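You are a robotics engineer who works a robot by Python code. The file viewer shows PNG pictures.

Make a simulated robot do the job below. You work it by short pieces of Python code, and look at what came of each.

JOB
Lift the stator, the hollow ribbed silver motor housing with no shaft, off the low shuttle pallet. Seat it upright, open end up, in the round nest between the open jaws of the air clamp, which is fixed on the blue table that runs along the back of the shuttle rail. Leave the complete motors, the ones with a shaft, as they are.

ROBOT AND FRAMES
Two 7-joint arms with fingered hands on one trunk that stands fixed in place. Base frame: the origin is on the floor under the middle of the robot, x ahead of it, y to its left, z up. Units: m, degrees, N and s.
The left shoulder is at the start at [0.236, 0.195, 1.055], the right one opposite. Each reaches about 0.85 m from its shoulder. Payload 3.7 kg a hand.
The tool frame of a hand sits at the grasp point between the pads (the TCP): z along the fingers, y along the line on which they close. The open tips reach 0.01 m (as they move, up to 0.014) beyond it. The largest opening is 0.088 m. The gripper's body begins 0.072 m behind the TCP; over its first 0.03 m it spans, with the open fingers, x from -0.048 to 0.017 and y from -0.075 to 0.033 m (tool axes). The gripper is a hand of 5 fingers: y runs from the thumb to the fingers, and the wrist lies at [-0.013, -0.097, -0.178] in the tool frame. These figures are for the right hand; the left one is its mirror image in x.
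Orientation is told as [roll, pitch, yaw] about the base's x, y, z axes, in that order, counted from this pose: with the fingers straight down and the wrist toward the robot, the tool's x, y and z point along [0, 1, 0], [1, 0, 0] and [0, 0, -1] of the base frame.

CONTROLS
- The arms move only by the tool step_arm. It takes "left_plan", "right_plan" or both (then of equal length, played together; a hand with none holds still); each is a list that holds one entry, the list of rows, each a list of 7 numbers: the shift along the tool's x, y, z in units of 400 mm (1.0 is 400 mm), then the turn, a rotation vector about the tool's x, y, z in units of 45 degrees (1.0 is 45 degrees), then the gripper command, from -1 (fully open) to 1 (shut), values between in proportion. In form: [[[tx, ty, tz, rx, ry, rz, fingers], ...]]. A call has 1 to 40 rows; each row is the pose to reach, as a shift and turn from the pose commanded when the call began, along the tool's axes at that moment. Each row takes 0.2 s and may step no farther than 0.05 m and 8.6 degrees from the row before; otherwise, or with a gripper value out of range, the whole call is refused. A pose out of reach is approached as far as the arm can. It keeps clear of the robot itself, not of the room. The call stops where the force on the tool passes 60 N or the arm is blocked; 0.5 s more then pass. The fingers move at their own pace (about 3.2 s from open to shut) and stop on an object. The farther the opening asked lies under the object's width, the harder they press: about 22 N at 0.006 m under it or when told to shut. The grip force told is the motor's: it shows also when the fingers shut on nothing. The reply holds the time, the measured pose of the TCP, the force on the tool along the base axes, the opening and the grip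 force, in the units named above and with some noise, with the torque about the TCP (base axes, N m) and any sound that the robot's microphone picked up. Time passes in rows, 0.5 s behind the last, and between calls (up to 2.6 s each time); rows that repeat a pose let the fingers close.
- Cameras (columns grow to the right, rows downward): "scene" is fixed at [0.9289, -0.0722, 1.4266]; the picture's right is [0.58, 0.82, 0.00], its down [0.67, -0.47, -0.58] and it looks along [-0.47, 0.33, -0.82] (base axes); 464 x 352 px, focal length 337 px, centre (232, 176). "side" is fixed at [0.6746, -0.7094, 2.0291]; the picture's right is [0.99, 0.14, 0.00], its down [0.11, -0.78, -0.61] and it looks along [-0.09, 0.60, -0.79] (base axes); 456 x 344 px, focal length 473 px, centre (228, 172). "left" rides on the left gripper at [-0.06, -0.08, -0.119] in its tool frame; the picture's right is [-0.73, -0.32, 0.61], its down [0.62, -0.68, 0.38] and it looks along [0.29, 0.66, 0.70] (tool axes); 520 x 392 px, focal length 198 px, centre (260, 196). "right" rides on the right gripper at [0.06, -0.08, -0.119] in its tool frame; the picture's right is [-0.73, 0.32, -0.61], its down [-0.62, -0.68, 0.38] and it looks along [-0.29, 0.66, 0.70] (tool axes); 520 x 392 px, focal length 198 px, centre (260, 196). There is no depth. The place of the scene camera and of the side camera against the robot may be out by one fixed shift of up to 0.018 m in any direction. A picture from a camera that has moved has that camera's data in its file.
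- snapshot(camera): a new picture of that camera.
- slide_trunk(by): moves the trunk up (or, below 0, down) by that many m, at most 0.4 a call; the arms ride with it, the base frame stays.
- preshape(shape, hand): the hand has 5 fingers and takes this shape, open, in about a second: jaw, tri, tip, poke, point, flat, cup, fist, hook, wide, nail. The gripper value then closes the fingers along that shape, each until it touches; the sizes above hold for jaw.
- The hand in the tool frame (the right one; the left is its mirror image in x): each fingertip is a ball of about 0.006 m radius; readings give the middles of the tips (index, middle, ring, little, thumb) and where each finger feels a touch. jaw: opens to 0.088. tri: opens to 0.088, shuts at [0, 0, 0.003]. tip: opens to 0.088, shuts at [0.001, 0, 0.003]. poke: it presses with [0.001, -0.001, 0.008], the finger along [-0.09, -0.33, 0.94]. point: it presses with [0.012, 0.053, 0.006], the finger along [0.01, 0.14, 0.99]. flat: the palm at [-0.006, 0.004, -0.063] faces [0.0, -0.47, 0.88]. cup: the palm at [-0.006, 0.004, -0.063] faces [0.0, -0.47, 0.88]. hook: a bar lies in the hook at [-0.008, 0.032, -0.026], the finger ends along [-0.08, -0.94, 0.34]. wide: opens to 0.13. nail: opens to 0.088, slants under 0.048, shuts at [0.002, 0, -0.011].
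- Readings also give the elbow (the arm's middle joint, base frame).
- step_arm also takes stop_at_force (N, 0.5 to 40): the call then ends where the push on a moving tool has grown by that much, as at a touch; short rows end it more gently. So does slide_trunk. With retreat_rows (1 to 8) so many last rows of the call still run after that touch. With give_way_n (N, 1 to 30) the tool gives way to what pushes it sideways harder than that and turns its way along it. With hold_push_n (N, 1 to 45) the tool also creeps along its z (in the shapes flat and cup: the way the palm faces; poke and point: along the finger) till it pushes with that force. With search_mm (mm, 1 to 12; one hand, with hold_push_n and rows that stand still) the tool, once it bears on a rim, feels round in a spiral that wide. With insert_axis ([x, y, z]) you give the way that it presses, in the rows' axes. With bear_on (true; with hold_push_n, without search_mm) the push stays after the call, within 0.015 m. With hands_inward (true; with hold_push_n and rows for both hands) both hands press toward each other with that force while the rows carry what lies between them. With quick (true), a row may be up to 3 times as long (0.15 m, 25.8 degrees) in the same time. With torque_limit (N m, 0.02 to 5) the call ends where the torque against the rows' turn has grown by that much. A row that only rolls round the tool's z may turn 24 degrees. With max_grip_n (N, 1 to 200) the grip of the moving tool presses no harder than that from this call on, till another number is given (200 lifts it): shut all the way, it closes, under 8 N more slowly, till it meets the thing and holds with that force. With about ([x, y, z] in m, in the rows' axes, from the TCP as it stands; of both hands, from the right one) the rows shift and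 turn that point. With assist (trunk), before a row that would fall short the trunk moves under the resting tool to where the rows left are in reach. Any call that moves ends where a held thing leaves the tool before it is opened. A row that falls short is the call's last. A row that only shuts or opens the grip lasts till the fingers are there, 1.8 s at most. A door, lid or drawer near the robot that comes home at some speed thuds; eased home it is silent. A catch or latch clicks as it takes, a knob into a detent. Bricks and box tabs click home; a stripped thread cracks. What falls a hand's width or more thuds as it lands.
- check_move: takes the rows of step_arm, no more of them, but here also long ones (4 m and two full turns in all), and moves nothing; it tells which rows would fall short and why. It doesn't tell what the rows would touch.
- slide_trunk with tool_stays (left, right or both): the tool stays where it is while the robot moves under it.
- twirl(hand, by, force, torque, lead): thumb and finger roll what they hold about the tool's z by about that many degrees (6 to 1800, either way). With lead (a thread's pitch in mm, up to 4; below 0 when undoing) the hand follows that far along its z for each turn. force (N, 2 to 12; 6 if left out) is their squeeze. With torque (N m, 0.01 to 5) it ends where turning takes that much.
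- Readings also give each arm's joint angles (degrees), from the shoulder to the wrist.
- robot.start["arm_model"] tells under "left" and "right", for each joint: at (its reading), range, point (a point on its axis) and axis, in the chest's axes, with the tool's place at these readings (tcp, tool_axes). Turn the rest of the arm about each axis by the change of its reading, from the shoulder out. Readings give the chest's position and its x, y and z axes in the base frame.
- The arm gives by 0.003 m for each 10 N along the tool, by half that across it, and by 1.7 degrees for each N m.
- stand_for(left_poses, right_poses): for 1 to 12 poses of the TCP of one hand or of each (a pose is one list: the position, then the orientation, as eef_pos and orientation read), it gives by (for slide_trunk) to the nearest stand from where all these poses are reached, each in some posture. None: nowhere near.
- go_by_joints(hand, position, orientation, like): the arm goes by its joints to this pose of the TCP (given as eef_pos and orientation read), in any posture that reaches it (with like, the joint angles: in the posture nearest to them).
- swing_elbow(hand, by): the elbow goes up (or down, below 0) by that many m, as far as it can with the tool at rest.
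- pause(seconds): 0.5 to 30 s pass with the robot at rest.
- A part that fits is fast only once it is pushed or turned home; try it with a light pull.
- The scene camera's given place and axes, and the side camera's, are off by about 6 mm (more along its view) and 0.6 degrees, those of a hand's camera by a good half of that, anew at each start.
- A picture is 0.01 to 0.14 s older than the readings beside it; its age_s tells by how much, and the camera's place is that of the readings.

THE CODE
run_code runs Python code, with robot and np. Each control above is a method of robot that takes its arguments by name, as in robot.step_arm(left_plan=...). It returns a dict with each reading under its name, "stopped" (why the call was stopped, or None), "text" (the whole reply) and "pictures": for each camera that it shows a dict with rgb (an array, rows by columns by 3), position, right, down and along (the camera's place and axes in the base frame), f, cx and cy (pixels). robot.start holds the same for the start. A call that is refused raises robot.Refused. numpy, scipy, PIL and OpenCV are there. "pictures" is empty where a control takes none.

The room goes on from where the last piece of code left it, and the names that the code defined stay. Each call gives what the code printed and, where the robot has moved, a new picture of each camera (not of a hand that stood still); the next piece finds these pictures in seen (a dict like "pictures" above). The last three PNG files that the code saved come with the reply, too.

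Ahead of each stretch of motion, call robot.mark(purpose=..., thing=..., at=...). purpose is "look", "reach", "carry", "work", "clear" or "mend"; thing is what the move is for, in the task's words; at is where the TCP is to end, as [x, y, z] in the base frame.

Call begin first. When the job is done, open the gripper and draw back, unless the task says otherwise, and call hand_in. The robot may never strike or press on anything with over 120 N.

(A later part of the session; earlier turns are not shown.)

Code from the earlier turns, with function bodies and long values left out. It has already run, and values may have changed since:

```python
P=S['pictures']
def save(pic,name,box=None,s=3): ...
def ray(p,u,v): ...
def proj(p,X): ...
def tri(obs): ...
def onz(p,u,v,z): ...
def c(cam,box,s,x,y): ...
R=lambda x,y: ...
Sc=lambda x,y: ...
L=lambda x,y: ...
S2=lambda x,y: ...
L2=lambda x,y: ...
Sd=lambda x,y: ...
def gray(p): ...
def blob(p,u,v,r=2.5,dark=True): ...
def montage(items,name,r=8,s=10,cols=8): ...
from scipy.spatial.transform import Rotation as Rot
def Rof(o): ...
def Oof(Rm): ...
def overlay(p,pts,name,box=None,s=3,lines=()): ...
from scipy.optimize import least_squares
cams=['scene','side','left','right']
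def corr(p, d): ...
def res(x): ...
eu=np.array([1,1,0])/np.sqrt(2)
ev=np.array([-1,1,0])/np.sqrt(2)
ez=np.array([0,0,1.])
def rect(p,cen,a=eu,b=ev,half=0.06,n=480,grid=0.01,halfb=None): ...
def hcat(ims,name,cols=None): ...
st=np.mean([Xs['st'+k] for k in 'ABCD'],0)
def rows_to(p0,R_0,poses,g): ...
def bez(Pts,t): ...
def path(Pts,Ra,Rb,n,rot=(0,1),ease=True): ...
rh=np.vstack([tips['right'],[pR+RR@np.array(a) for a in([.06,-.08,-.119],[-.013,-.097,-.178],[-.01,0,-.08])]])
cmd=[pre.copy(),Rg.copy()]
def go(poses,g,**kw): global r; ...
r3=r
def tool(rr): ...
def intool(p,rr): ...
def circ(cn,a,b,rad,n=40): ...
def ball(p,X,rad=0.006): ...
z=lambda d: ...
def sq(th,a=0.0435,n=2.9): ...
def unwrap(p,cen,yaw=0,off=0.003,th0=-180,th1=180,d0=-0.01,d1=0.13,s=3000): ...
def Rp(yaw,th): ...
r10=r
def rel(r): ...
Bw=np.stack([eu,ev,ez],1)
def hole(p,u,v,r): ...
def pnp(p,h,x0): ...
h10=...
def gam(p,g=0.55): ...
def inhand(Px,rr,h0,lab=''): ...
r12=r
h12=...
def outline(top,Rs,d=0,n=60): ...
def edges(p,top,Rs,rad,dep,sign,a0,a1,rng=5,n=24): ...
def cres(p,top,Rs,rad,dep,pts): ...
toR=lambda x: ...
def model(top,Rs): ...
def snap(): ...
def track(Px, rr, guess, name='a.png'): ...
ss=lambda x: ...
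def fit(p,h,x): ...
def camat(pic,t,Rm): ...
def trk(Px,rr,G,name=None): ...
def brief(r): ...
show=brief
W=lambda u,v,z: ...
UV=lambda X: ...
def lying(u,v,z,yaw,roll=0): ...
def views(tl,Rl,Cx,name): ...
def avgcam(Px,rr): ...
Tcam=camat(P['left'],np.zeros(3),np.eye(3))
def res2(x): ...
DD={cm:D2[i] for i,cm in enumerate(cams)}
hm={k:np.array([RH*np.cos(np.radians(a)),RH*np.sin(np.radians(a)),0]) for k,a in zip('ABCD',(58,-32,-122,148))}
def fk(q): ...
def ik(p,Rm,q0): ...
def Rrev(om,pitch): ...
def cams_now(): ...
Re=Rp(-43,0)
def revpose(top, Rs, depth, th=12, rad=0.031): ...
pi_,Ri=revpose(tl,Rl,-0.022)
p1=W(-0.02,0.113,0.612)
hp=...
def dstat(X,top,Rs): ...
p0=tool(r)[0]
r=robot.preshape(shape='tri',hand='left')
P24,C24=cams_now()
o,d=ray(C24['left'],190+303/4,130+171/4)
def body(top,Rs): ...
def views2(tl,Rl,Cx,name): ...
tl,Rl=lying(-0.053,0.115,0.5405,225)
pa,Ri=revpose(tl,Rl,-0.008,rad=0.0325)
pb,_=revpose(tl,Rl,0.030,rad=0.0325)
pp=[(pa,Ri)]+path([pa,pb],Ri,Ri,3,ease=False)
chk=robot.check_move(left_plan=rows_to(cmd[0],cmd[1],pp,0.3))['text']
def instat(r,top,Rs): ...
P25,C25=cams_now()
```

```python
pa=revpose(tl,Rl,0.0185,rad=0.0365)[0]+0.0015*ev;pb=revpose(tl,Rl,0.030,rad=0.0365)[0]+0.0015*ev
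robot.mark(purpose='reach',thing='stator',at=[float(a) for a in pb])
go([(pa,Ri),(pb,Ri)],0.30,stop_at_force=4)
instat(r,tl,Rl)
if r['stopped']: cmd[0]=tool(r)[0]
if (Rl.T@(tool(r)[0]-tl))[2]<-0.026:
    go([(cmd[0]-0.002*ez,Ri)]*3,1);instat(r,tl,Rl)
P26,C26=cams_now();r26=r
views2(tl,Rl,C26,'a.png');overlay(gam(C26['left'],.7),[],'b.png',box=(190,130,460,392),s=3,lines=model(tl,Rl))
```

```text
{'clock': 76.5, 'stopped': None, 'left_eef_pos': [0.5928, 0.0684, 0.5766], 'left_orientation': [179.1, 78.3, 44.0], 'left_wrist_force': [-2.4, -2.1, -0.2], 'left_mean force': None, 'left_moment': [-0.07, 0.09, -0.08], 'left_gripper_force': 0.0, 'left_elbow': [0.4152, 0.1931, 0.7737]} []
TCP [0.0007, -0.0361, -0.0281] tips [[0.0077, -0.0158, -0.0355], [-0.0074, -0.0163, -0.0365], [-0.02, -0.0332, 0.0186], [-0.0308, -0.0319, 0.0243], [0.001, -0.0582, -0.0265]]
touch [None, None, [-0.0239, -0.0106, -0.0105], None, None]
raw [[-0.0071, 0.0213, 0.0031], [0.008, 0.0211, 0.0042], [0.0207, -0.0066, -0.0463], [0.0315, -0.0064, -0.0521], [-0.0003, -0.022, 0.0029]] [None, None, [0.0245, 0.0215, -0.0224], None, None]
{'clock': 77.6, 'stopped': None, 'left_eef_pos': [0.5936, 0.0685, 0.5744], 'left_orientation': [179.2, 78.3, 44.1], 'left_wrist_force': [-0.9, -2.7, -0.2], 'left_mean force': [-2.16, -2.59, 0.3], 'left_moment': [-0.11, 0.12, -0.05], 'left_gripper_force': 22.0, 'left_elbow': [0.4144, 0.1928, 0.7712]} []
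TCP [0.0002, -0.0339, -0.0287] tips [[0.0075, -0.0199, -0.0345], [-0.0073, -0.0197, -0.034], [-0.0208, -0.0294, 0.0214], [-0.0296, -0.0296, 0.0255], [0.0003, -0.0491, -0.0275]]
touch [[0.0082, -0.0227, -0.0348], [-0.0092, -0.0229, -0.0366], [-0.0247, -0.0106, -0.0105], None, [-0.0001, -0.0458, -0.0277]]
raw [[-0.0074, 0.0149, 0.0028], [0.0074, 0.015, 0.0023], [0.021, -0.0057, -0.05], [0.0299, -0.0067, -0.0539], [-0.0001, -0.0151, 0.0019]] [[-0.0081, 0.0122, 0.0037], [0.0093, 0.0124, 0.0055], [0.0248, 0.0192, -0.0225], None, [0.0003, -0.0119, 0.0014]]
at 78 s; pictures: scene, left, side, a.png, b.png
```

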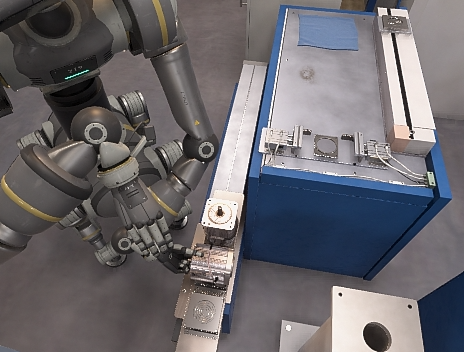

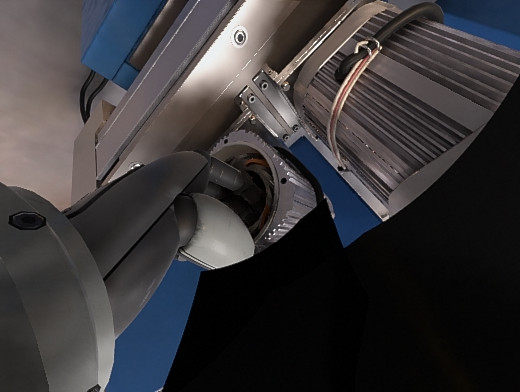

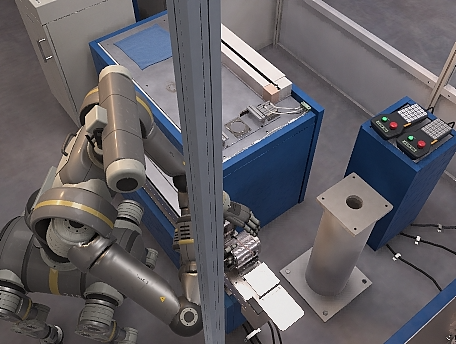

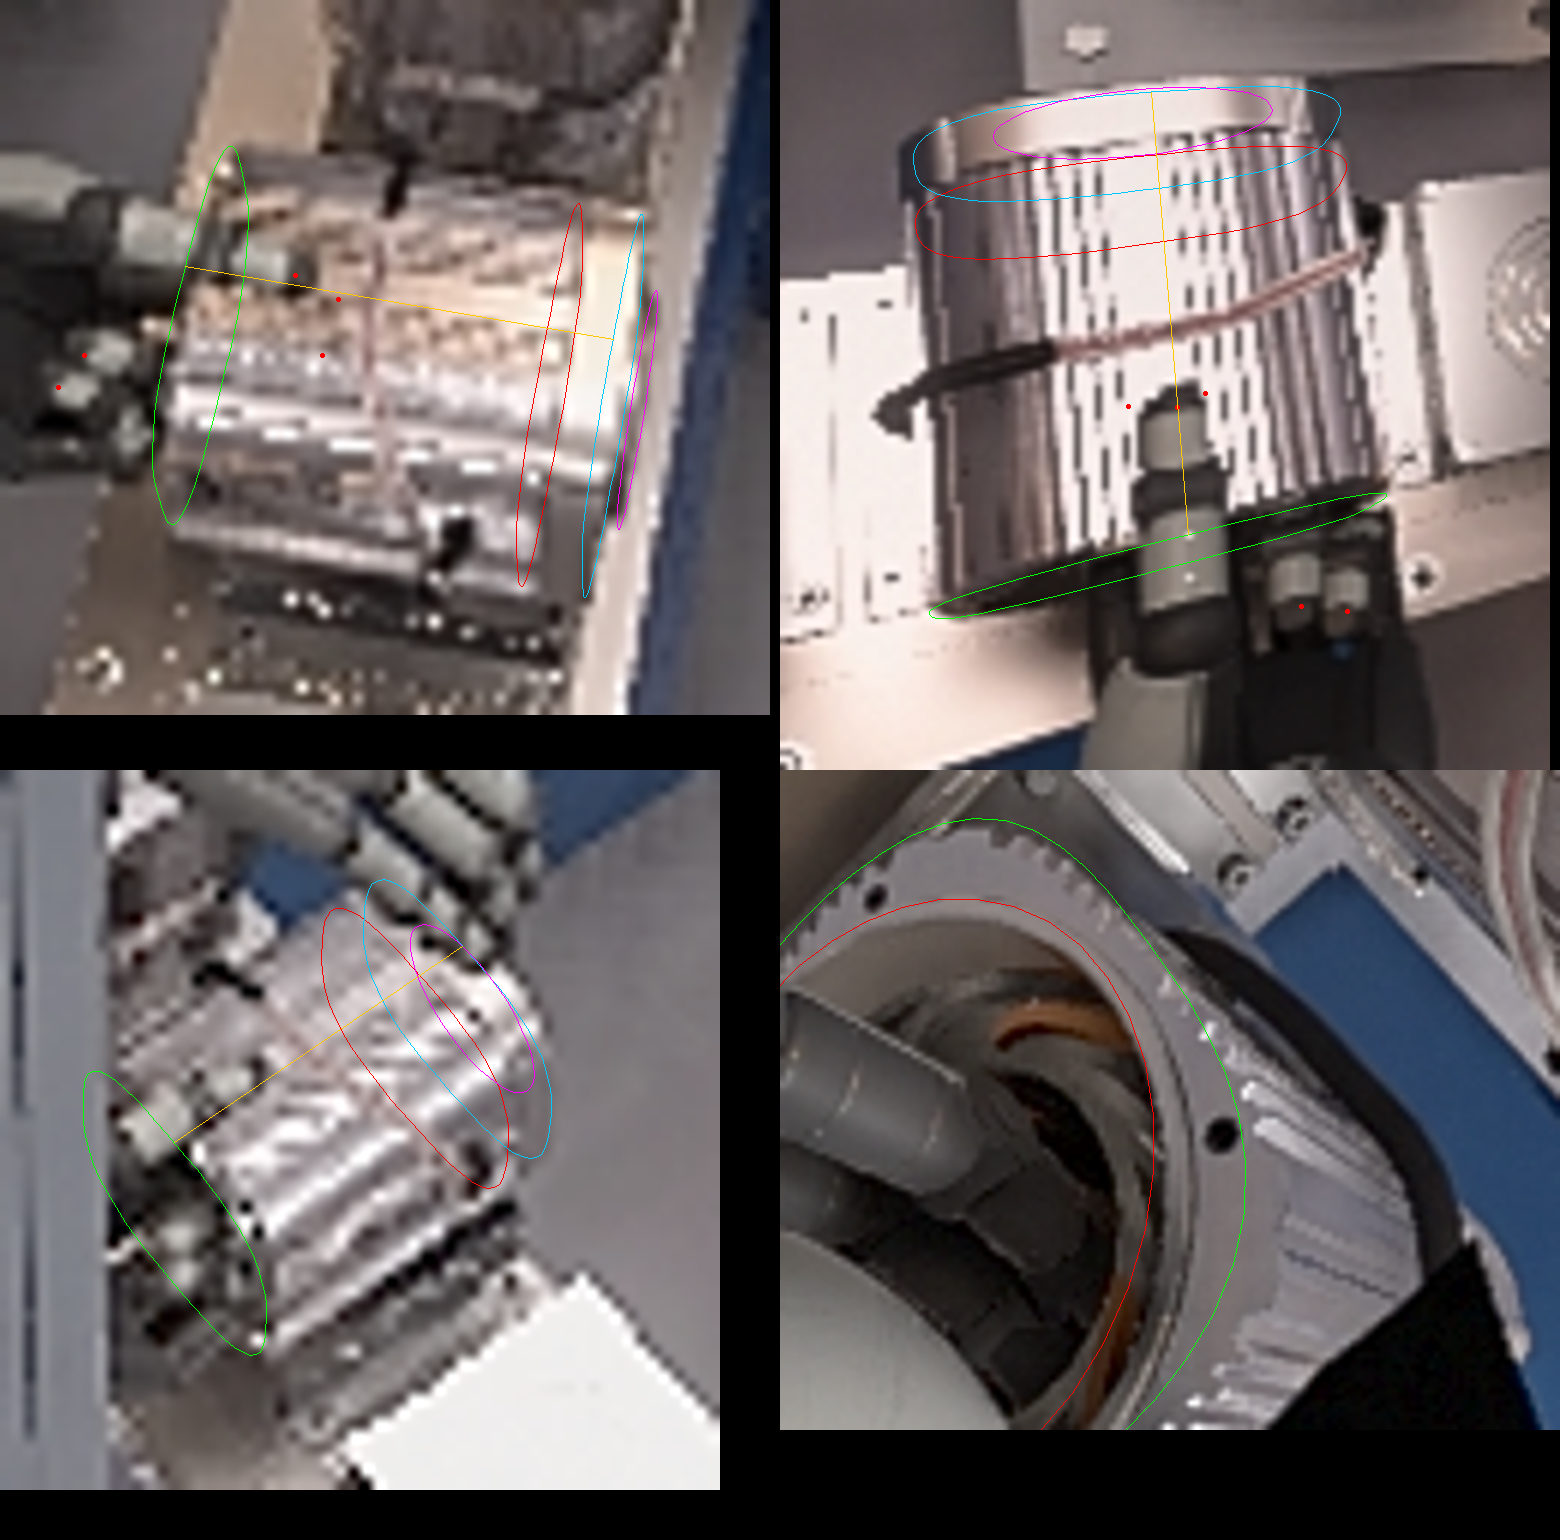

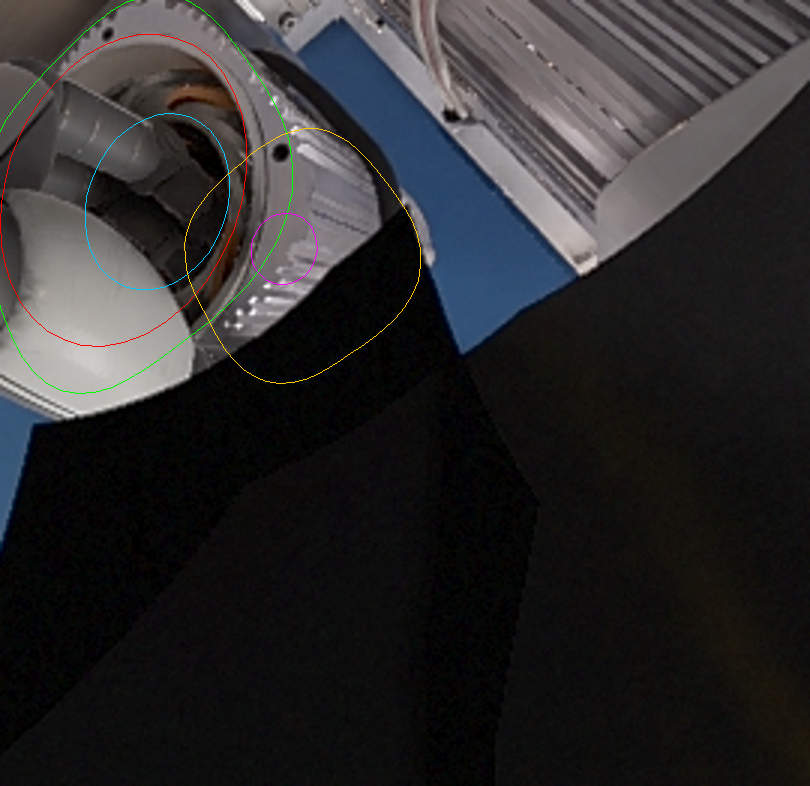

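```python
tl,Rl=lying(-0.051,0.115,0.5405,226.3)
t26,Rm26=tool(r26);G26=(Rm26.T@(tl-t26),Rm26.T@Rl)
piv=tl+Rl@np.array([0,0.0435,-0.105])
axis=np.cross(Rl[:,2],ez);poses=[]
for i in range(1,17):
    Q=Rot.from_rotvec(axis*np.radians(28)*ss(i/13)).as_matrix()
    poses.append((piv+Q@(t26-piv)-0.016*eu*ss((i-1)/6)+ez*0.009*ss((i-9)/7),Q@cmd[1]))
chk=robot.check_move(left_plan=rows_to(cmd[0],cmd[1],poses,1))['text'];print(chk);assert chk.startswith('every row')
robot.mark(purpose='carry',thing='stator',at=[float(a) for a in poses[-1][0]])
go(poses,1)
P27,C27=cams_now();r27=r;print(r['left_joint angles'])
t,Rm=tool(r);tl,Rl=t+Rm@G26[0],Rm@G26[1];instat(r,tl,Rl)
def views3(tl,Rl,Cx,name):
    t,Rm=tool(r);tp=t+np.array(r['left_fingertips'])@Rm.T;ims=[]
    for cm,hw in(('scene',36),('right',60),('side',32)):
        u,v=proj(Cx[cm],tl-0.05*Rl[:,2]).astype(int);ims.append(overlay(gam(Cx[cm],.85),tp,None,box=(u-hw,v-hw,u+hw,v+hw),s=int(360/hw),lines=body(tl,Rl)))
    ims.append(overlay(gam(Cx['left'],.7),[],None,box=(170,110,410,350),s=3,lines=model(tl,Rl)[:2]+body(tl,Rl)[1:3]))
    hcat(ims,name,2)
views3(tl,Rl,C27,'a.png')
```

```text
every row is in reach
left fingertips at the last pose, as now bent (base frame): [[0.607, 0.094, 0.595], [0.617, 0.084, 0.595], [0.596, 0.043, 0.63], [0.599, 0.034, 0.633], [0.617, 0.094, 0.624]]
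{'clock': 81.7, 'stopped': None, 'left_eef_pos': [0.6143, 0.0918, 0.6109], 'left_orientation': [2.4, 74.3, -132.7], 'left_wrist_force': [0.4, 0.1, -16.1], 'left_mean force': None, 'left_moment': [-0.14, 0.19, 0.04], 'left_gripper_force': 22.1, 'left_elbow': [0.4272, 0.273, 0.7939]} []
[74.7, 18.7, -80.5, 98.0, 5.0, -105.3, -62.2]
TCP [-0.0005, -0.0339, -0.0267] tips [[0.0059, -0.0165, -0.035], [-0.0103, -0.0173, -0.0343], [-0.0204, -0.026, 0.0282], [-0.0296, -0.0266, 0.0334], [0.0001, -0.0452, -0.0263]]
touch [[0.0073, -0.0188, -0.0341], [-0.0109, -0.0208, -0.036], None, None, [0.0003, -0.0426, -0.0261]]
raw [[-0.0066, 0.0187, 0.0044], [0.0096, 0.0179, 0.0043], [0.0213, -0.0032, -0.0549], [0.0306, -0.0048, -0.0597], [-0.0005, -0.0111, 0.0019]] [[-0.008, 0.0162, 0.004], [0.0102, 0.0148, 0.0067], None, None, [-0.0007, -0.0087, 0.0011]]
at 82 s; pictures: scene, left, side, a.png
```

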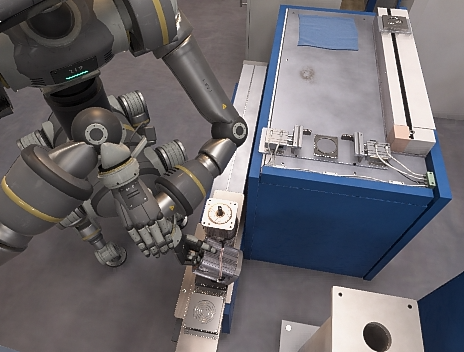

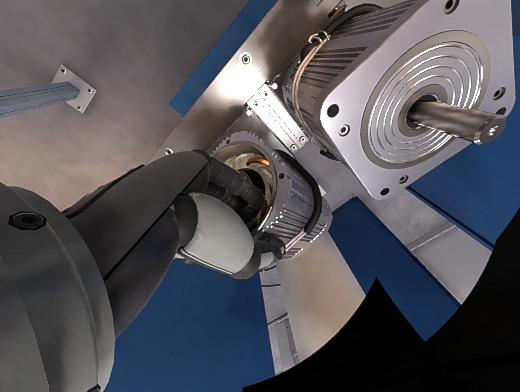

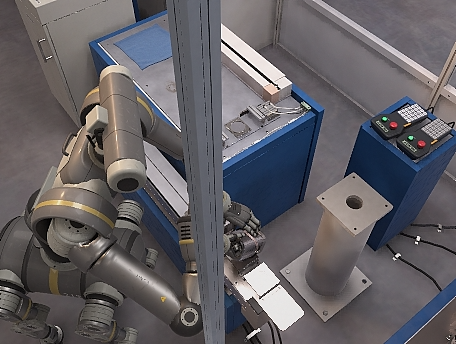

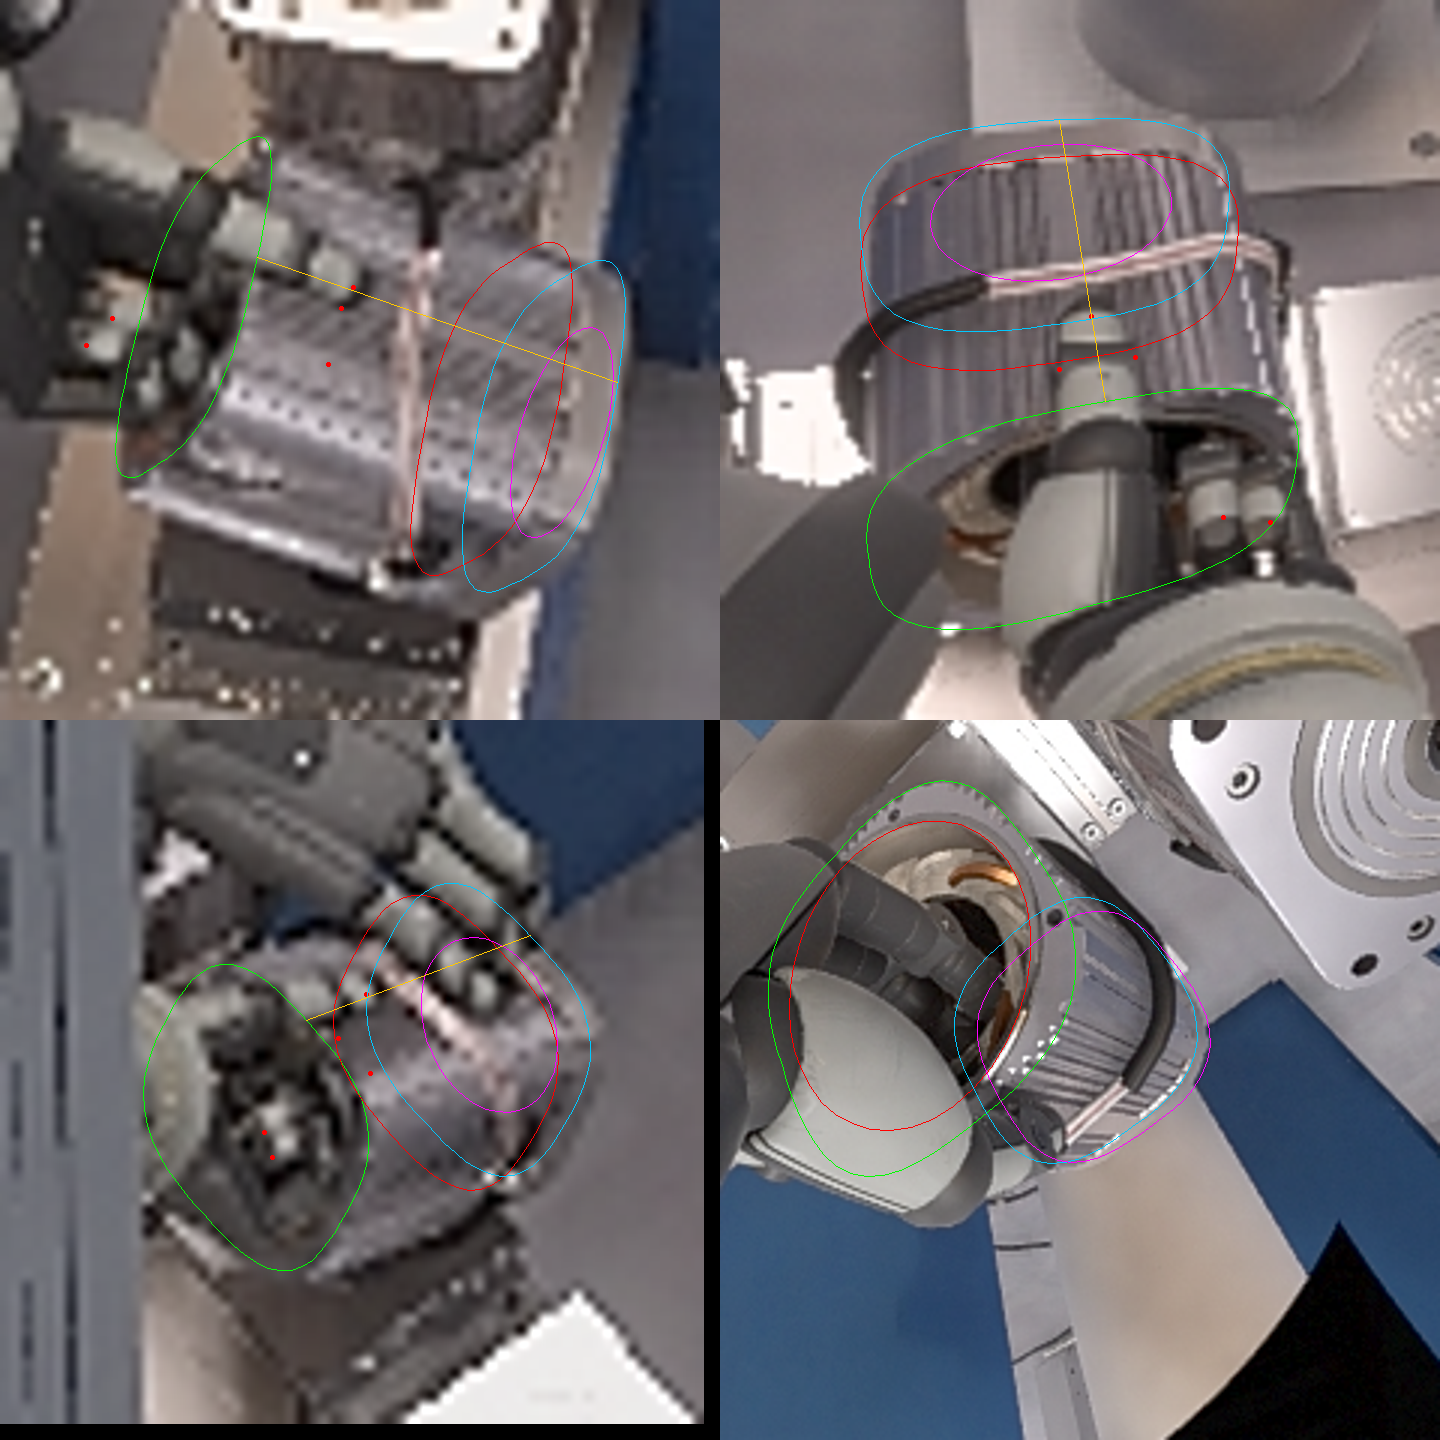

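```python
C0={k:corr(P[k],DD[k]) for k in cams}
def T3(sc=None,lf=None,sd_=None):
    o=[]
    if sc: o.append((C0['scene'],250+sc[0]/9,105+sc[1]/9))
    if lf: o.append((C0['left'],230+lf[0]/8,185+lf[1]/8))
    if sd_: o.append((C0['side'],215+sd_[0]/12,85+sd_[1]/12))
    X,e=tri(o);return UV(X),e
print('near jaw top, -v inner',T3((466,378),(598,180),(165,640)));print('near jaw top, +v inner',T3((478,188),(515,535)))
print('far jaw top, -v inner',T3((945,440),None,(532,412)));print('back stop tip',T3((552,232),(452,560)))
print('tube clip',T3((680,605),(463,22)),T3((770,620),(388,20)))
print('frame corner',T3((80,655),((1217/3-230)*8,(519/3-185)*8)),T3((108,607),((1136/3-230)*8,(514/3-185)*8)))
# the sleeve's end as a third mark on the stator
J24=tri([(C24['right'],50+(1057-780)/7,200+355/7),(C24['scene'],175+383/11,230+210/11),(C24['side'],215+255/12,220+(997-770)/12)]);print(J24)
a,b=lying(-0.053,0.115,0.5405,225);Jm=b.T@(J24[0]-a);print(Jm)
overlay(gam(C27['left'],.7),[],'a.png',box=(200,115,350,275),s=7)
```

```text
near jaw top, -v inner (array([0.2022, 0.4534, 0.6819]), [0.0007, 0.0016, 0.0022])
near jaw top, +v inner (array([0.2016, 0.5367, 0.6853]), [0.0, 0.0])
far jaw top, -v inner (array([0.3578, 0.4622, 0.6749]), [0.0013, 0.0013])
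back stop tip (array([0.2309, 0.5449, 0.6606]), [0.0001, 0.0001])
tube clip (array([0.2788, 0.3989, 0.649 ]), [0.0006, 0.0006]) (array([0.307 , 0.3982, 0.6481]), [0.001, 0.001])
frame corner (array([0.077 , 0.3599, 0.6271]), [0.015, 0.015]) (array([0.0984, 0.3658, 0.6503]), [0.0005, 0.0005])
(array([0.5904, 0.094 , 0.5895]), [0.0005, 0.0003, 0.0004])
[ 0.0205 -0.049  -0.0445]
at 82 s; pictures: a.png
```

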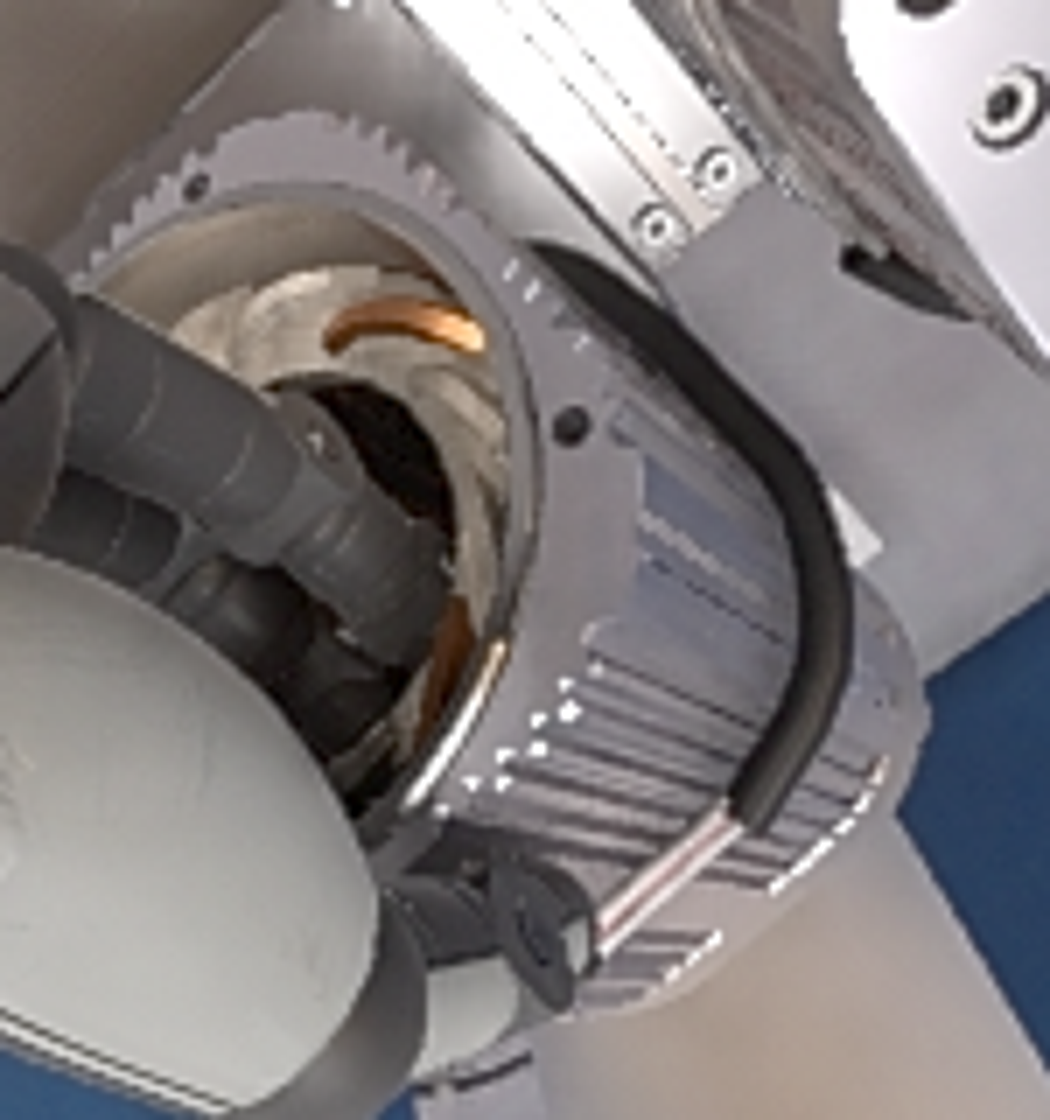

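```python
Tc=corr(Tcam,DD['left'])
def toolcam(pic):
    q=dict(Tc);q['rgb']=pic['rgb'];return q
def pose_tool(obsd,top,Rs,extra=()):
    def f(x):
        Rr=Rot.from_rotvec(x[3:]).as_matrix()@Rs
        out=[(proj(Tc,top+x[:3]+Rr@MK[k])-np.array(uv))/MS[k] for k,uv in obsd.items()]
        for (a,b) in extra:
            nn=np.cross(ray(Tc,*a)[1],ray(Tc,*b)[1]);out.append([nn@Rr[:,2]/np.linalg.norm(nn)/0.012])
        return np.concatenate(out)
    s=least_squares(f,np.zeros(6),x_scale=[.01]*3+[.1]*3);return top+s.x[:3],Rot.from_rotvec(s.x[3:]).as_matrix()@Rs,s.fun
MK=dict(hm);MS={k:0.25 for k in hm}
ob=[]
for h,rr,uv in((h10,r10,(170+441/4,130+784/4)),(h12,r12,(170+(1146-750)/3,130+530/3)),({k:(190+x/3,140+y/3) for k,(x,y) in {'A':(251,485),'C':(261,166),'D':(413,293)}.items()},r3,(190+246/3,140+405/3))):
    t,Rm=tool(rr);a,b,_=pose_tool(h,Rm.T@(st-t),Rm.T@Bw)
    q={**Tc,'position':b.T@(Tc['position']-a),**{k:b.T@Tc[k] for k in('right','down','along')}};ob.append((q,*uv))
print(tri(ob));MK['K']=tri(ob)[0];MS['K']=0.7;MK['J']=Jm;MS['J']=2.5
z7=lambda x,y:(200+x/7,115+y/7)
o27={'A':hole(P27['left'],*z7(196,187),2.6),'B':hole(P27['left'],*z7(570,426),3.5),'K':z7(331,348),'J':z7(745,818)}
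ribs=[(z7(648,558),z7(785,645)),(z7(603,662),z7(752,735)),(z7(520,800),z7(660,836))]
a,b,fr=pose_tool(o27,*G26,extra=ribs);print(fr.round(1));G27=(a,b)
t,Rm=tool(r27);tl,Rl=t+Rm@a,Rm@b;instat(r27,tl,Rl)
print('gamma',np.degrees(np.arccos(Rl[2,2])),'azimuth',np.degrees(np.arctan2(Rl[1,2],Rl[0,2])),'roll',np.degrees(np.arcsin(Rl[2,0])),'low edge',UV(tl+Rl@np.array([0,.0435,-.105])))
views3(tl,Rl,C27,'a.png')
Rn=Rrev(-45,74.5);pn=W(0.279,0.385,0.797)
pp=path([cmd[0],W(0.03,0.117,0.68),W(0.24,0.10,0.74),W(0.27,0.22,0.82),pn],cmd[1],Rn,40,rot=(0.15,1.0))
SP=np.vstack([outline(np.zeros(3),np.eye(3),d,24)*[1.1,1.1,1] for d in(0,.05,.105)]+[circ([0,0,-.111],np.eye(3)[0],np.eye(3)[1],.029,12)])
boxes={'motor':((-.05,.05),(.183,.283),(0,.613)),'shaft':((-.008,.008),(.225,.241),(0,.647)),'ped':((.3,.5),(-.116,.081),(0,.631)),'table':((.07,.6),(.36,1.2),(0,.655)),'jawn':((.11,.203),(.44,.55),(0,.70)),'jawf':((.357,.45),(.44,.55),(0,.70))}
def clear(X):
    q=np.stack([(X-st)@eu,(X-st)@ev,X[:,2]],1);out={}
    for k,bx in boxes.items():
        bx=np.array(bx);out[k]=np.linalg.norm(np.clip(bx[:,0]-q,0,None)+np.clip(q-bx[:,1],0,None),axis=1).min()
    return out
cl=[clear(p+(G27[0]+SP@G27[1].T)@Rm.T) for p,Rm in pp];print({k:round(min(c_[k] for c_ in cl),3) for k in boxes})
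print('wrist-right hand',min(np.linalg.norm(rh-(p+Rm@hp[-1]),axis=1).min() for p,Rm in pp),'step',max(np.linalg.norm(a[0]-b[0]) for a,b in zip(pp,pp[1:])))
print(robot.check_move(left_plan=rows_to(cmd[0],cmd[1],pp,1))['text'])
```

```text
(array([ 0.0212,  0.0156, -0.0107]), [0.0003, 0.0003, 0.0003])
[ 0.4  0.1 -0.   0.1 -1.4 -0.7  1.5 -0.1 -0.8  0.5  0.3]
TCP [-0.0019, -0.0362, -0.0239] tips [[0.0064, -0.0194, -0.0317], [-0.0098, -0.0186, -0.0318], [-0.0234, -0.0266, 0.0302], [-0.0329, -0.0263, 0.035], [-0.0025, -0.0474, -0.0236]]
touch [[0.0076, -0.0219, -0.0308], [-0.0107, -0.0221, -0.0335], None, None, [-0.0021, -0.0449, -0.0233]]
raw [[-0.0066, 0.0187, 0.0044], [0.0096, 0.0179, 0.0043], [0.0213, -0.0032, -0.0549], [0.0306, -0.0048, -0.0597], [-0.0005, -0.0111, 0.0019]] [[-0.008, 0.0162, 0.004], [0.0102, 0.0148, 0.0067], None, None, [-0.0007, -0.0087, 0.0011]]
gamma 63.15893389243107 azimuth -136.53870189289134 roll -6.033779251774362 low edge [0.0432 0.1086 0.5035]
{'motor': np.float64(0.02), 'shaft': np.float64(0.062), 'ped': np.float64(0.075), 'table': np.float64(0.03), 'jawn': np.float64(0.036), 'jawf': np.float64(0.031)}
wrist-right hand 0.07293659723397593 step 0.019638206899497343
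every row is in reach
left fingertips at the last pose, as now bent (base frame): [[0.612, 0.468, 0.777], [0.623, 0.48, 0.778], [0.668, 0.452, 0.814], [0.677, 0.457, 0.817], [0.612, 0.477, 0.806]]
at 82 s; pictures: scene, side, a.png
```

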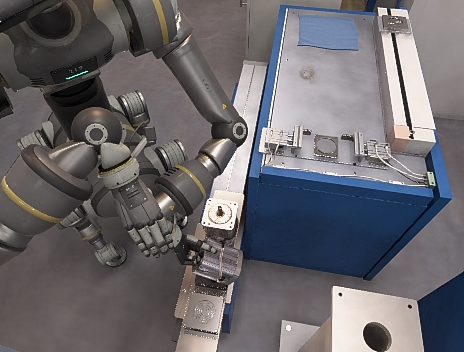

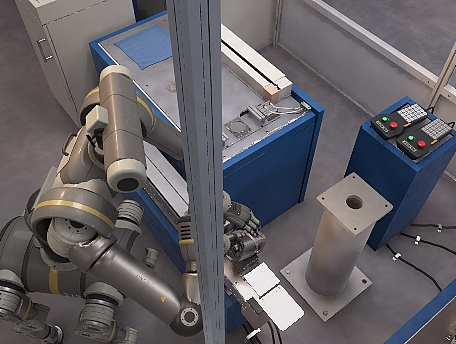

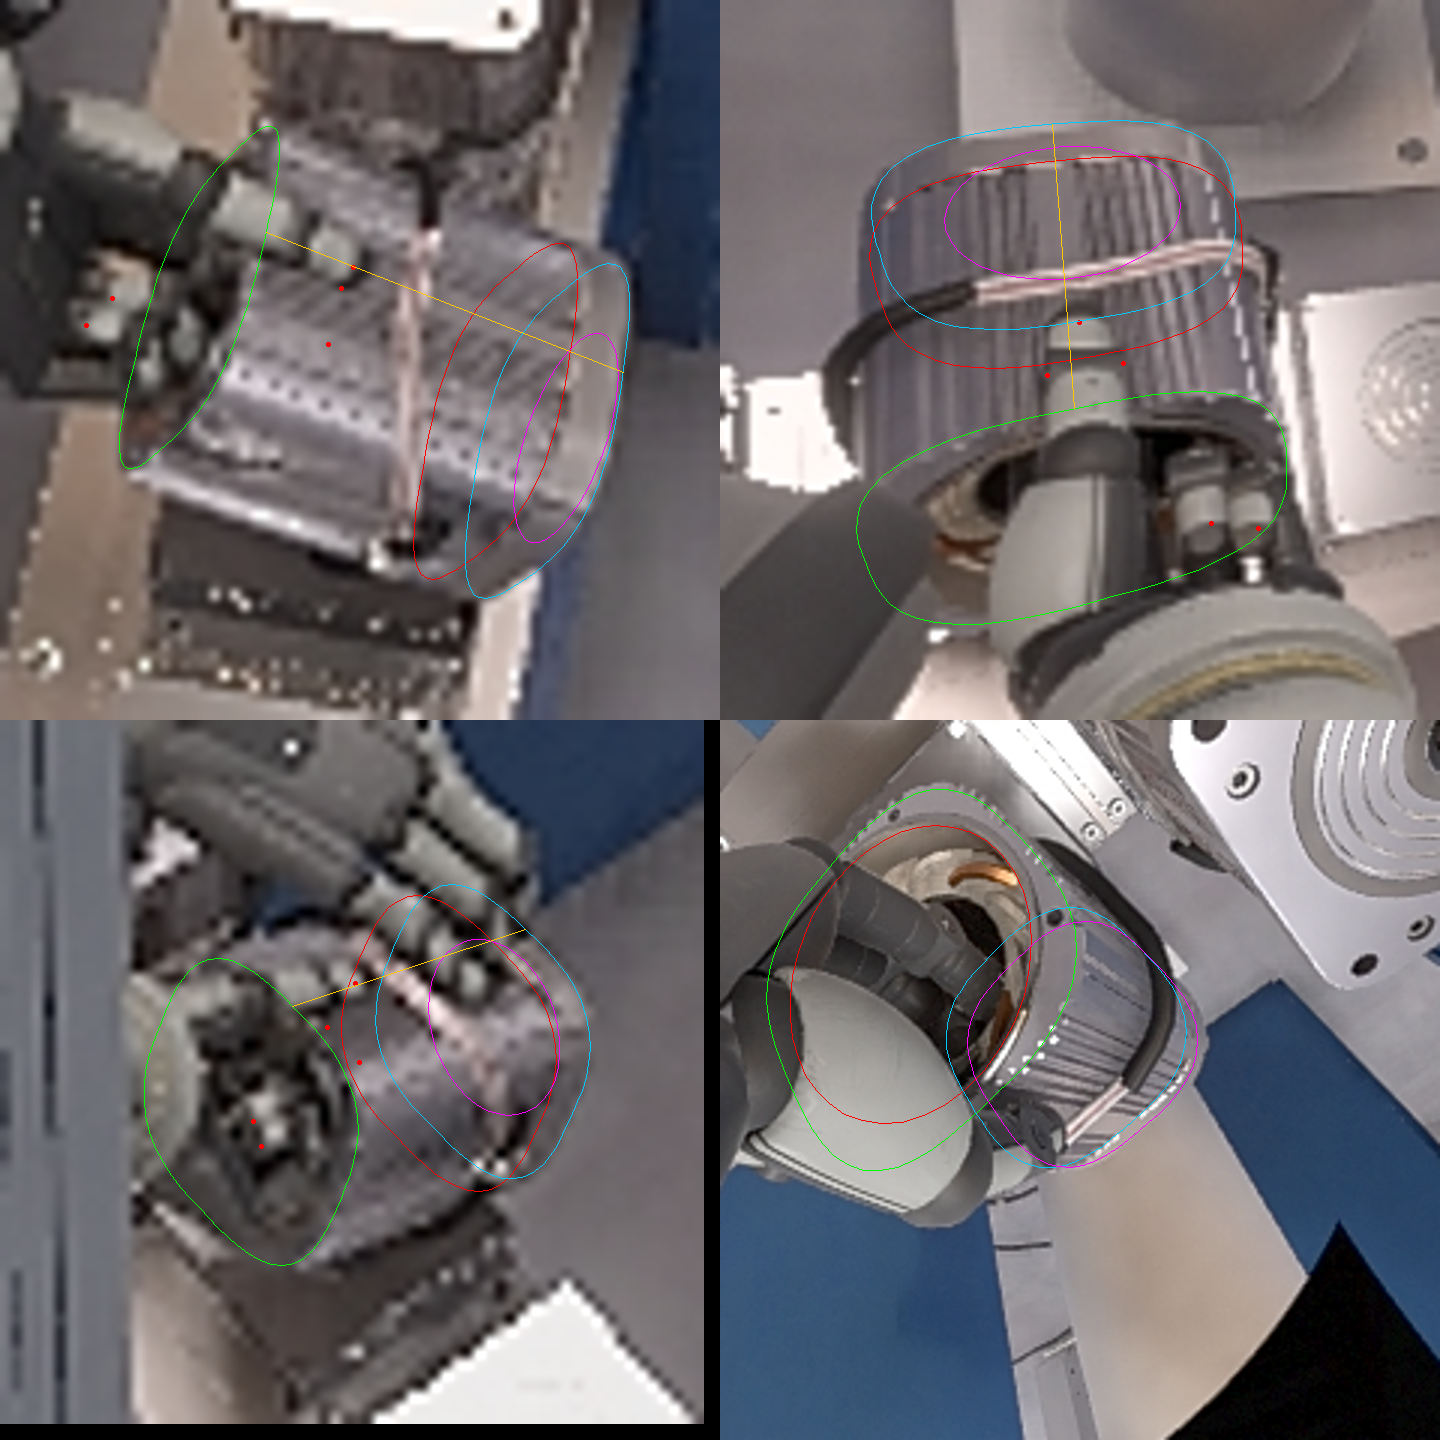

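```python
for i,(p,R) in enumerate(pp):
    print(i, np.round(p,3), np.round(UV(p),3), np.round(Oof(R),1))
print(G27)
print(r['text'])
```

```text
0 [0.614 0.09  0.612] [0.005 0.116 0.612] [   2.2   74.  -132.7]
1 [0.615 0.091 0.614] [0.006 0.116 0.614] [   2.2   74.  -132.7]
2 [0.616 0.092 0.617] [0.008 0.116 0.617] [   2.2   74.  -132.7]
3 [0.618 0.094 0.622] [0.011 0.116 0.622] [   2.2   74.  -132.7]
4 [0.621 0.097 0.627] [0.015 0.116 0.627] [   2.2   74.  -132.7]
5 [0.624 0.101 0.634] [0.02  0.116 0.634] [   2.2   74.  -132.7]
6 [0.629 0.105 0.64 ] [0.027 0.116 0.64 ] [   2.2   74.  -132.7]
7 [0.635 0.111 0.648] [0.035 0.116 0.648] [   2.2   74.  -132.7]
8 [0.642 0.118 0.655] [0.045 0.116 0.655] [   2.2   74.  -132.7]
9 [0.649 0.126 0.663] [0.056 0.117 0.663] [   2.2   74.  -132.7]
10 [0.657 0.135 0.671] [0.068 0.118 0.671] [   2.2   74.  -132.5]
11 [0.665 0.146 0.679] [0.081 0.119 0.679] [   2.2   74.  -131.6]
12 [0.673 0.157 0.688] [0.094 0.121 0.688] [   2.1   74.  -130.1]
13 [0.681 0.169 0.696] [0.109 0.124 0.696] [   2.    74.  -127.8]
14 [0.689 0.182 0.705] [0.124 0.128 0.705] [   1.9   74.  -124.8]
15 [0.697 0.196 0.714] [0.139 0.133 0.714] [   1.8   74.  -121.1]
16 [0.704 0.212 0.724] [0.155 0.138 0.724] [   1.6   74.  -116.7]
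17 [0.709 0.228 0.733] [0.17  0.146 0.733] [   1.5   74.  -111.8]
18 [0.714 0.244 0.742] [0.185 0.154 0.742] [   1.3   74.  -106.4]
19 [0.717 0.262 0.751] [0.199 0.165 0.751] [   1.1   74.1 -100.6]
20 [0.718 0.279 0.759] [0.212 0.176 0.759] [  0.9  74.1 -94.7]
21 [0.717 0.297 0.767] [0.224 0.19  0.767] [  0.7  74.1 -88.7]
22 [0.714 0.315 0.775] [0.235 0.204 0.775] [  0.6  74.2 -82.8]
23 [0.71  0.332 0.781] [0.244 0.219 0.781] [  0.4  74.2 -77. ]
24 [0.704 0.348 0.787] [0.252 0.235 0.787] [  0.3  74.3 -71.6]
25 [0.697 0.364 0.791] [0.258 0.251 0.791] [  0.2  74.3 -66.6]
26 [0.689 0.379 0.795] [0.263 0.267 0.795] [  0.2  74.3 -62.1]
27 [0.681 0.393 0.797] [0.267 0.283 0.797] [  0.1  74.4 -58.2]
28 [0.672 0.406 0.799] [0.27  0.298 0.799] [  0.1  74.4 -54.8]
29 [0.664 0.417 0.8  ] [0.272 0.312 0.8  ] [  0.   74.4 -52. ]
30 [0.656 0.428 0.801] [0.274 0.325 0.801] [  0.   74.5 -49.8]
31 [0.648 0.438 0.801] [0.275 0.337 0.801] [  0.   74.5 -48.1]
32 [0.641 0.446 0.8  ] [0.276 0.348 0.8  ] [  0.   74.5 -46.9]
33 [0.635 0.453 0.8  ] [0.277 0.358 0.8  ] [  0.   74.5 -46.1]
34 [0.63  0.46  0.799] [0.278 0.366 0.799] [  0.   74.5 -45.5]
35 [0.625 0.465 0.798] [0.278 0.373 0.798] [  0.   74.5 -45.2]
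36 [0.622 0.469 0.798] [0.279 0.378 0.798] [  0.   74.5 -45.1]
37 [0.619 0.471 0.797] [0.279 0.382 0.797] [  0.   74.5 -45. ]
38 [0.618 0.473 0.797] [0.279 0.384 0.797] [  0.   74.5 -45. ]
39 [0.617 0.474 0.797] [0.279 0.385 0.797] [ -0.   74.5 -45. ]
(array([ 0.0011,  0.0309, -0.0305]), array([[-0.9952,  0.0958, -0.0187],
       [ 0.0976,  0.9762, -0.1938],
       [-0.0003, -0.1947, -0.9809]]))
clock: 81.7
left_eef_pos: [0.6143, 0.0918, 0.6109]
left_orientation: [2.4, 74.3, -132.7]
left_wrist_force: [0.4, 0.1, -16.1]
left_moment: [-0.14, 0.19, 0.04]
left_opening: 0.0171
left_gripper_force: 22.1
left_shape: tri
left_fingertips: [[-0.0066, 0.0187, 0.0044], [0.0096, 0.0179, 0.0043], [0.0213, -0.0032, -0.0549], [0.0306, -0.0048, -0.0597], [-0.0005, -0.0111, 0.0019]]
left_touch: [[-0.008, 0.0162, 0.004], [0.0102, 0.0148, 0.0067], -, -, [-0.0007, -0.0087, 0.0011]]
left_joint angles: [74.7, 18.7, -80.5, 98.0, 5.0, -105.3, -62.2]
left_elbow: [0.4272, 0.273, 0.7939]
right_eef_pos: [0.61, -0.0179, 0.8716]
right_orientation: [0.0, 0.0, 0.0]
right_wrist_force: [0.3, -0.6, -0.2]
right_moment: [-0.01, 0.0, -0.02]
right_opening: 0.0874
right_gripper_force: 0.0
right_shape: jaw
right_fingertips: [[0.0053, 0.0481, 0.0027], [-0.0084, 0.0508, 0.0031], [-0.0233, 0.05, -0.0001], [-0.037, 0.0482, -0.0159], [0.0, -0.0498, 0.0007]]
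right_joint angles: [103.7, 25.7, -65.9, 131.0, -141.1, 113.7, -98.9]
right_elbow: [0.5247, -0.3174, 0.9276]
left joints allow a turn about the tool's z of: [90.0, -240.0]
trunk travel left (down, up): [-0.085, 0.331]
chest position: [0.2202, -0.0006, 1.0689]
chest axes: [[0.7719, -0.0001, -0.6357], [0.0, 1.0, -0.0002], [0.6357, 0.0002, 0.7719]]
at 82 s; pictures: none, as the robot has not moved
```

```python
robot.mark(purpose='carry',thing='stator',at=[float(a) for a in pn])
go(pp,1)
print(r['text'])
```

```text
{'clock': 90.7, 'stopped': None, 'left_eef_pos': [0.6151, 0.4743, 0.7982], 'left_orientation': [-0.5, 74.4, -45.7], 'left_wrist_force': [-0.4, 0.3, -15.7], 'left_mean force': None, 'left_moment': [-0.12, -0.21, -0.01], 'left_gripper_force': 22.2, 'left_elbow': [0.4371, 0.4596, 1.0175]} []
clock: 90.7
left_eef_pos: [0.6151, 0.4743, 0.7982]
left_orientation: [-0.5, 74.4, -45.7]
left_wrist_force: [-0.4, 0.3, -15.7]
left_moment: [-0.12, -0.21, -0.01]
left_opening: 0.0179
left_gripper_force: 22.2
left_shape: tri
left_fingertips: [[-0.0077, 0.0193, 0.0037], [0.0048, 0.0202, 0.004], [0.0213, -0.0032, -0.0549], [0.0306, -0.0048, -0.0597], [0.0003, -0.0101, 0.0002]]
left_touch: [[-0.0071, 0.0159, 0.004], [0.0048, 0.0175, 0.0049], -, -, [0.0013, -0.0057, 0.0002]]
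left_joint angles: [119.5, 57.2, -95.3, 77.9, 72.4, -110.0, -24.7]
left_elbow: [0.4371, 0.4596, 1.0175]
right_eef_pos: [0.6085, -0.017, 0.8712]
right_orientation: [-0.1, 0.0, 0.0]
right_wrist_force: [-0.3, -0.1, 0.9]
right_moment: [-0.02, 0.01, -0.01]
right_opening: 0.0874
right_gripper_force: 0.0
right_shape: jaw
right_fingertips: [[0.0053, 0.0481, 0.0027], [-0.0084, 0.0508, 0.0031], [-0.0233, 0.05, -0.0001], [-0.037, 0.0482, -0.0159], [0.0, -0.0498, 0.0007]]
right_joint angles: [103.7, 25.7, -65.9, 131.0, -141.1, 113.6, -98.9]
right_elbow: [0.5247, -0.3174, 0.9276]
left joints allow a turn about the tool's z of: [50.0, -100.0]
trunk travel left (down, up): [-0.085, 0.331]
chest position: [0.2201, 0.0005, 1.0668]
chest axes: [[0.7719, -0.0006, -0.6358], [0.0, 1.0, -0.0009], [0.6358, 0.0007, 0.7719]]
at 91 s; pictures: scene, left, side
```

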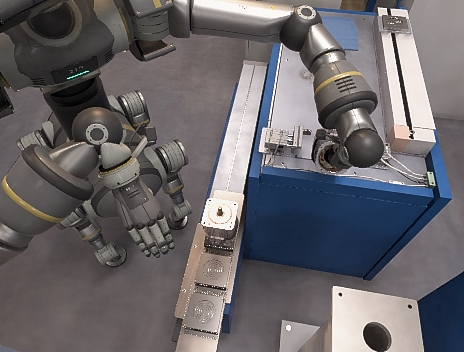

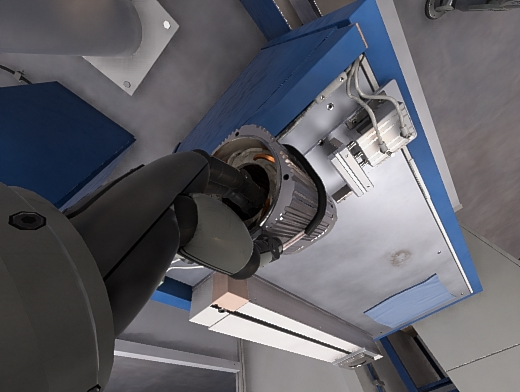

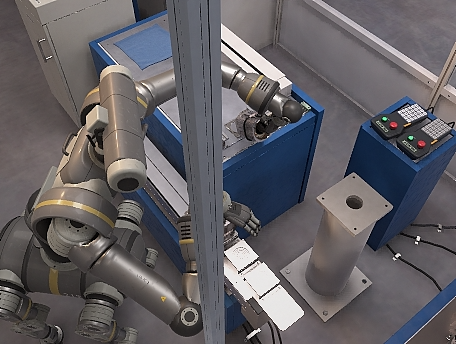

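```python
r28=r
P28,C28=cams_now()
t,Rm=tool(r)
tl=t+Rm@G27[0];Rl=Rm@G27[1]
im1=overlay(gam(C28['left'],.7),[],None,box=(190,100,370,280),s=5)
im2=overlay(gam(C28['left'],.7),[tl+Rl@MK[k] for k in MK],None,box=(190,100,370,280),s=5,lines=model(tl,Rl)[:2]+body(tl,Rl)[1:3])
hcat([im1,im2],'a.png',2)
try:
    im3=overlay(gam(C27['left'],.7),[],'b.png',box=(190,100,370,280),s=5)
except Exception as e: print(e)
print(o27,MK,MS)
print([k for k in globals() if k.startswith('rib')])
```

```text
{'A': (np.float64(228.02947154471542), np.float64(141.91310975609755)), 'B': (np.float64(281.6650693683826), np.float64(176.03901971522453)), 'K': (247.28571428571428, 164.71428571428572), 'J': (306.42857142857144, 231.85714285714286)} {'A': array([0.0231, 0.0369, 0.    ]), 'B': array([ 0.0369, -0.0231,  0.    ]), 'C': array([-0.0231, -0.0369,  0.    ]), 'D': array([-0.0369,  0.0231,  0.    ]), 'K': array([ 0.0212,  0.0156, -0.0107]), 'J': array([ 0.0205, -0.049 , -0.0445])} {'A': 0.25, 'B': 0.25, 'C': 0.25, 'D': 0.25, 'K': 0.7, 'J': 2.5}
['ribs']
at 91 s; pictures: a.png, b.png
```

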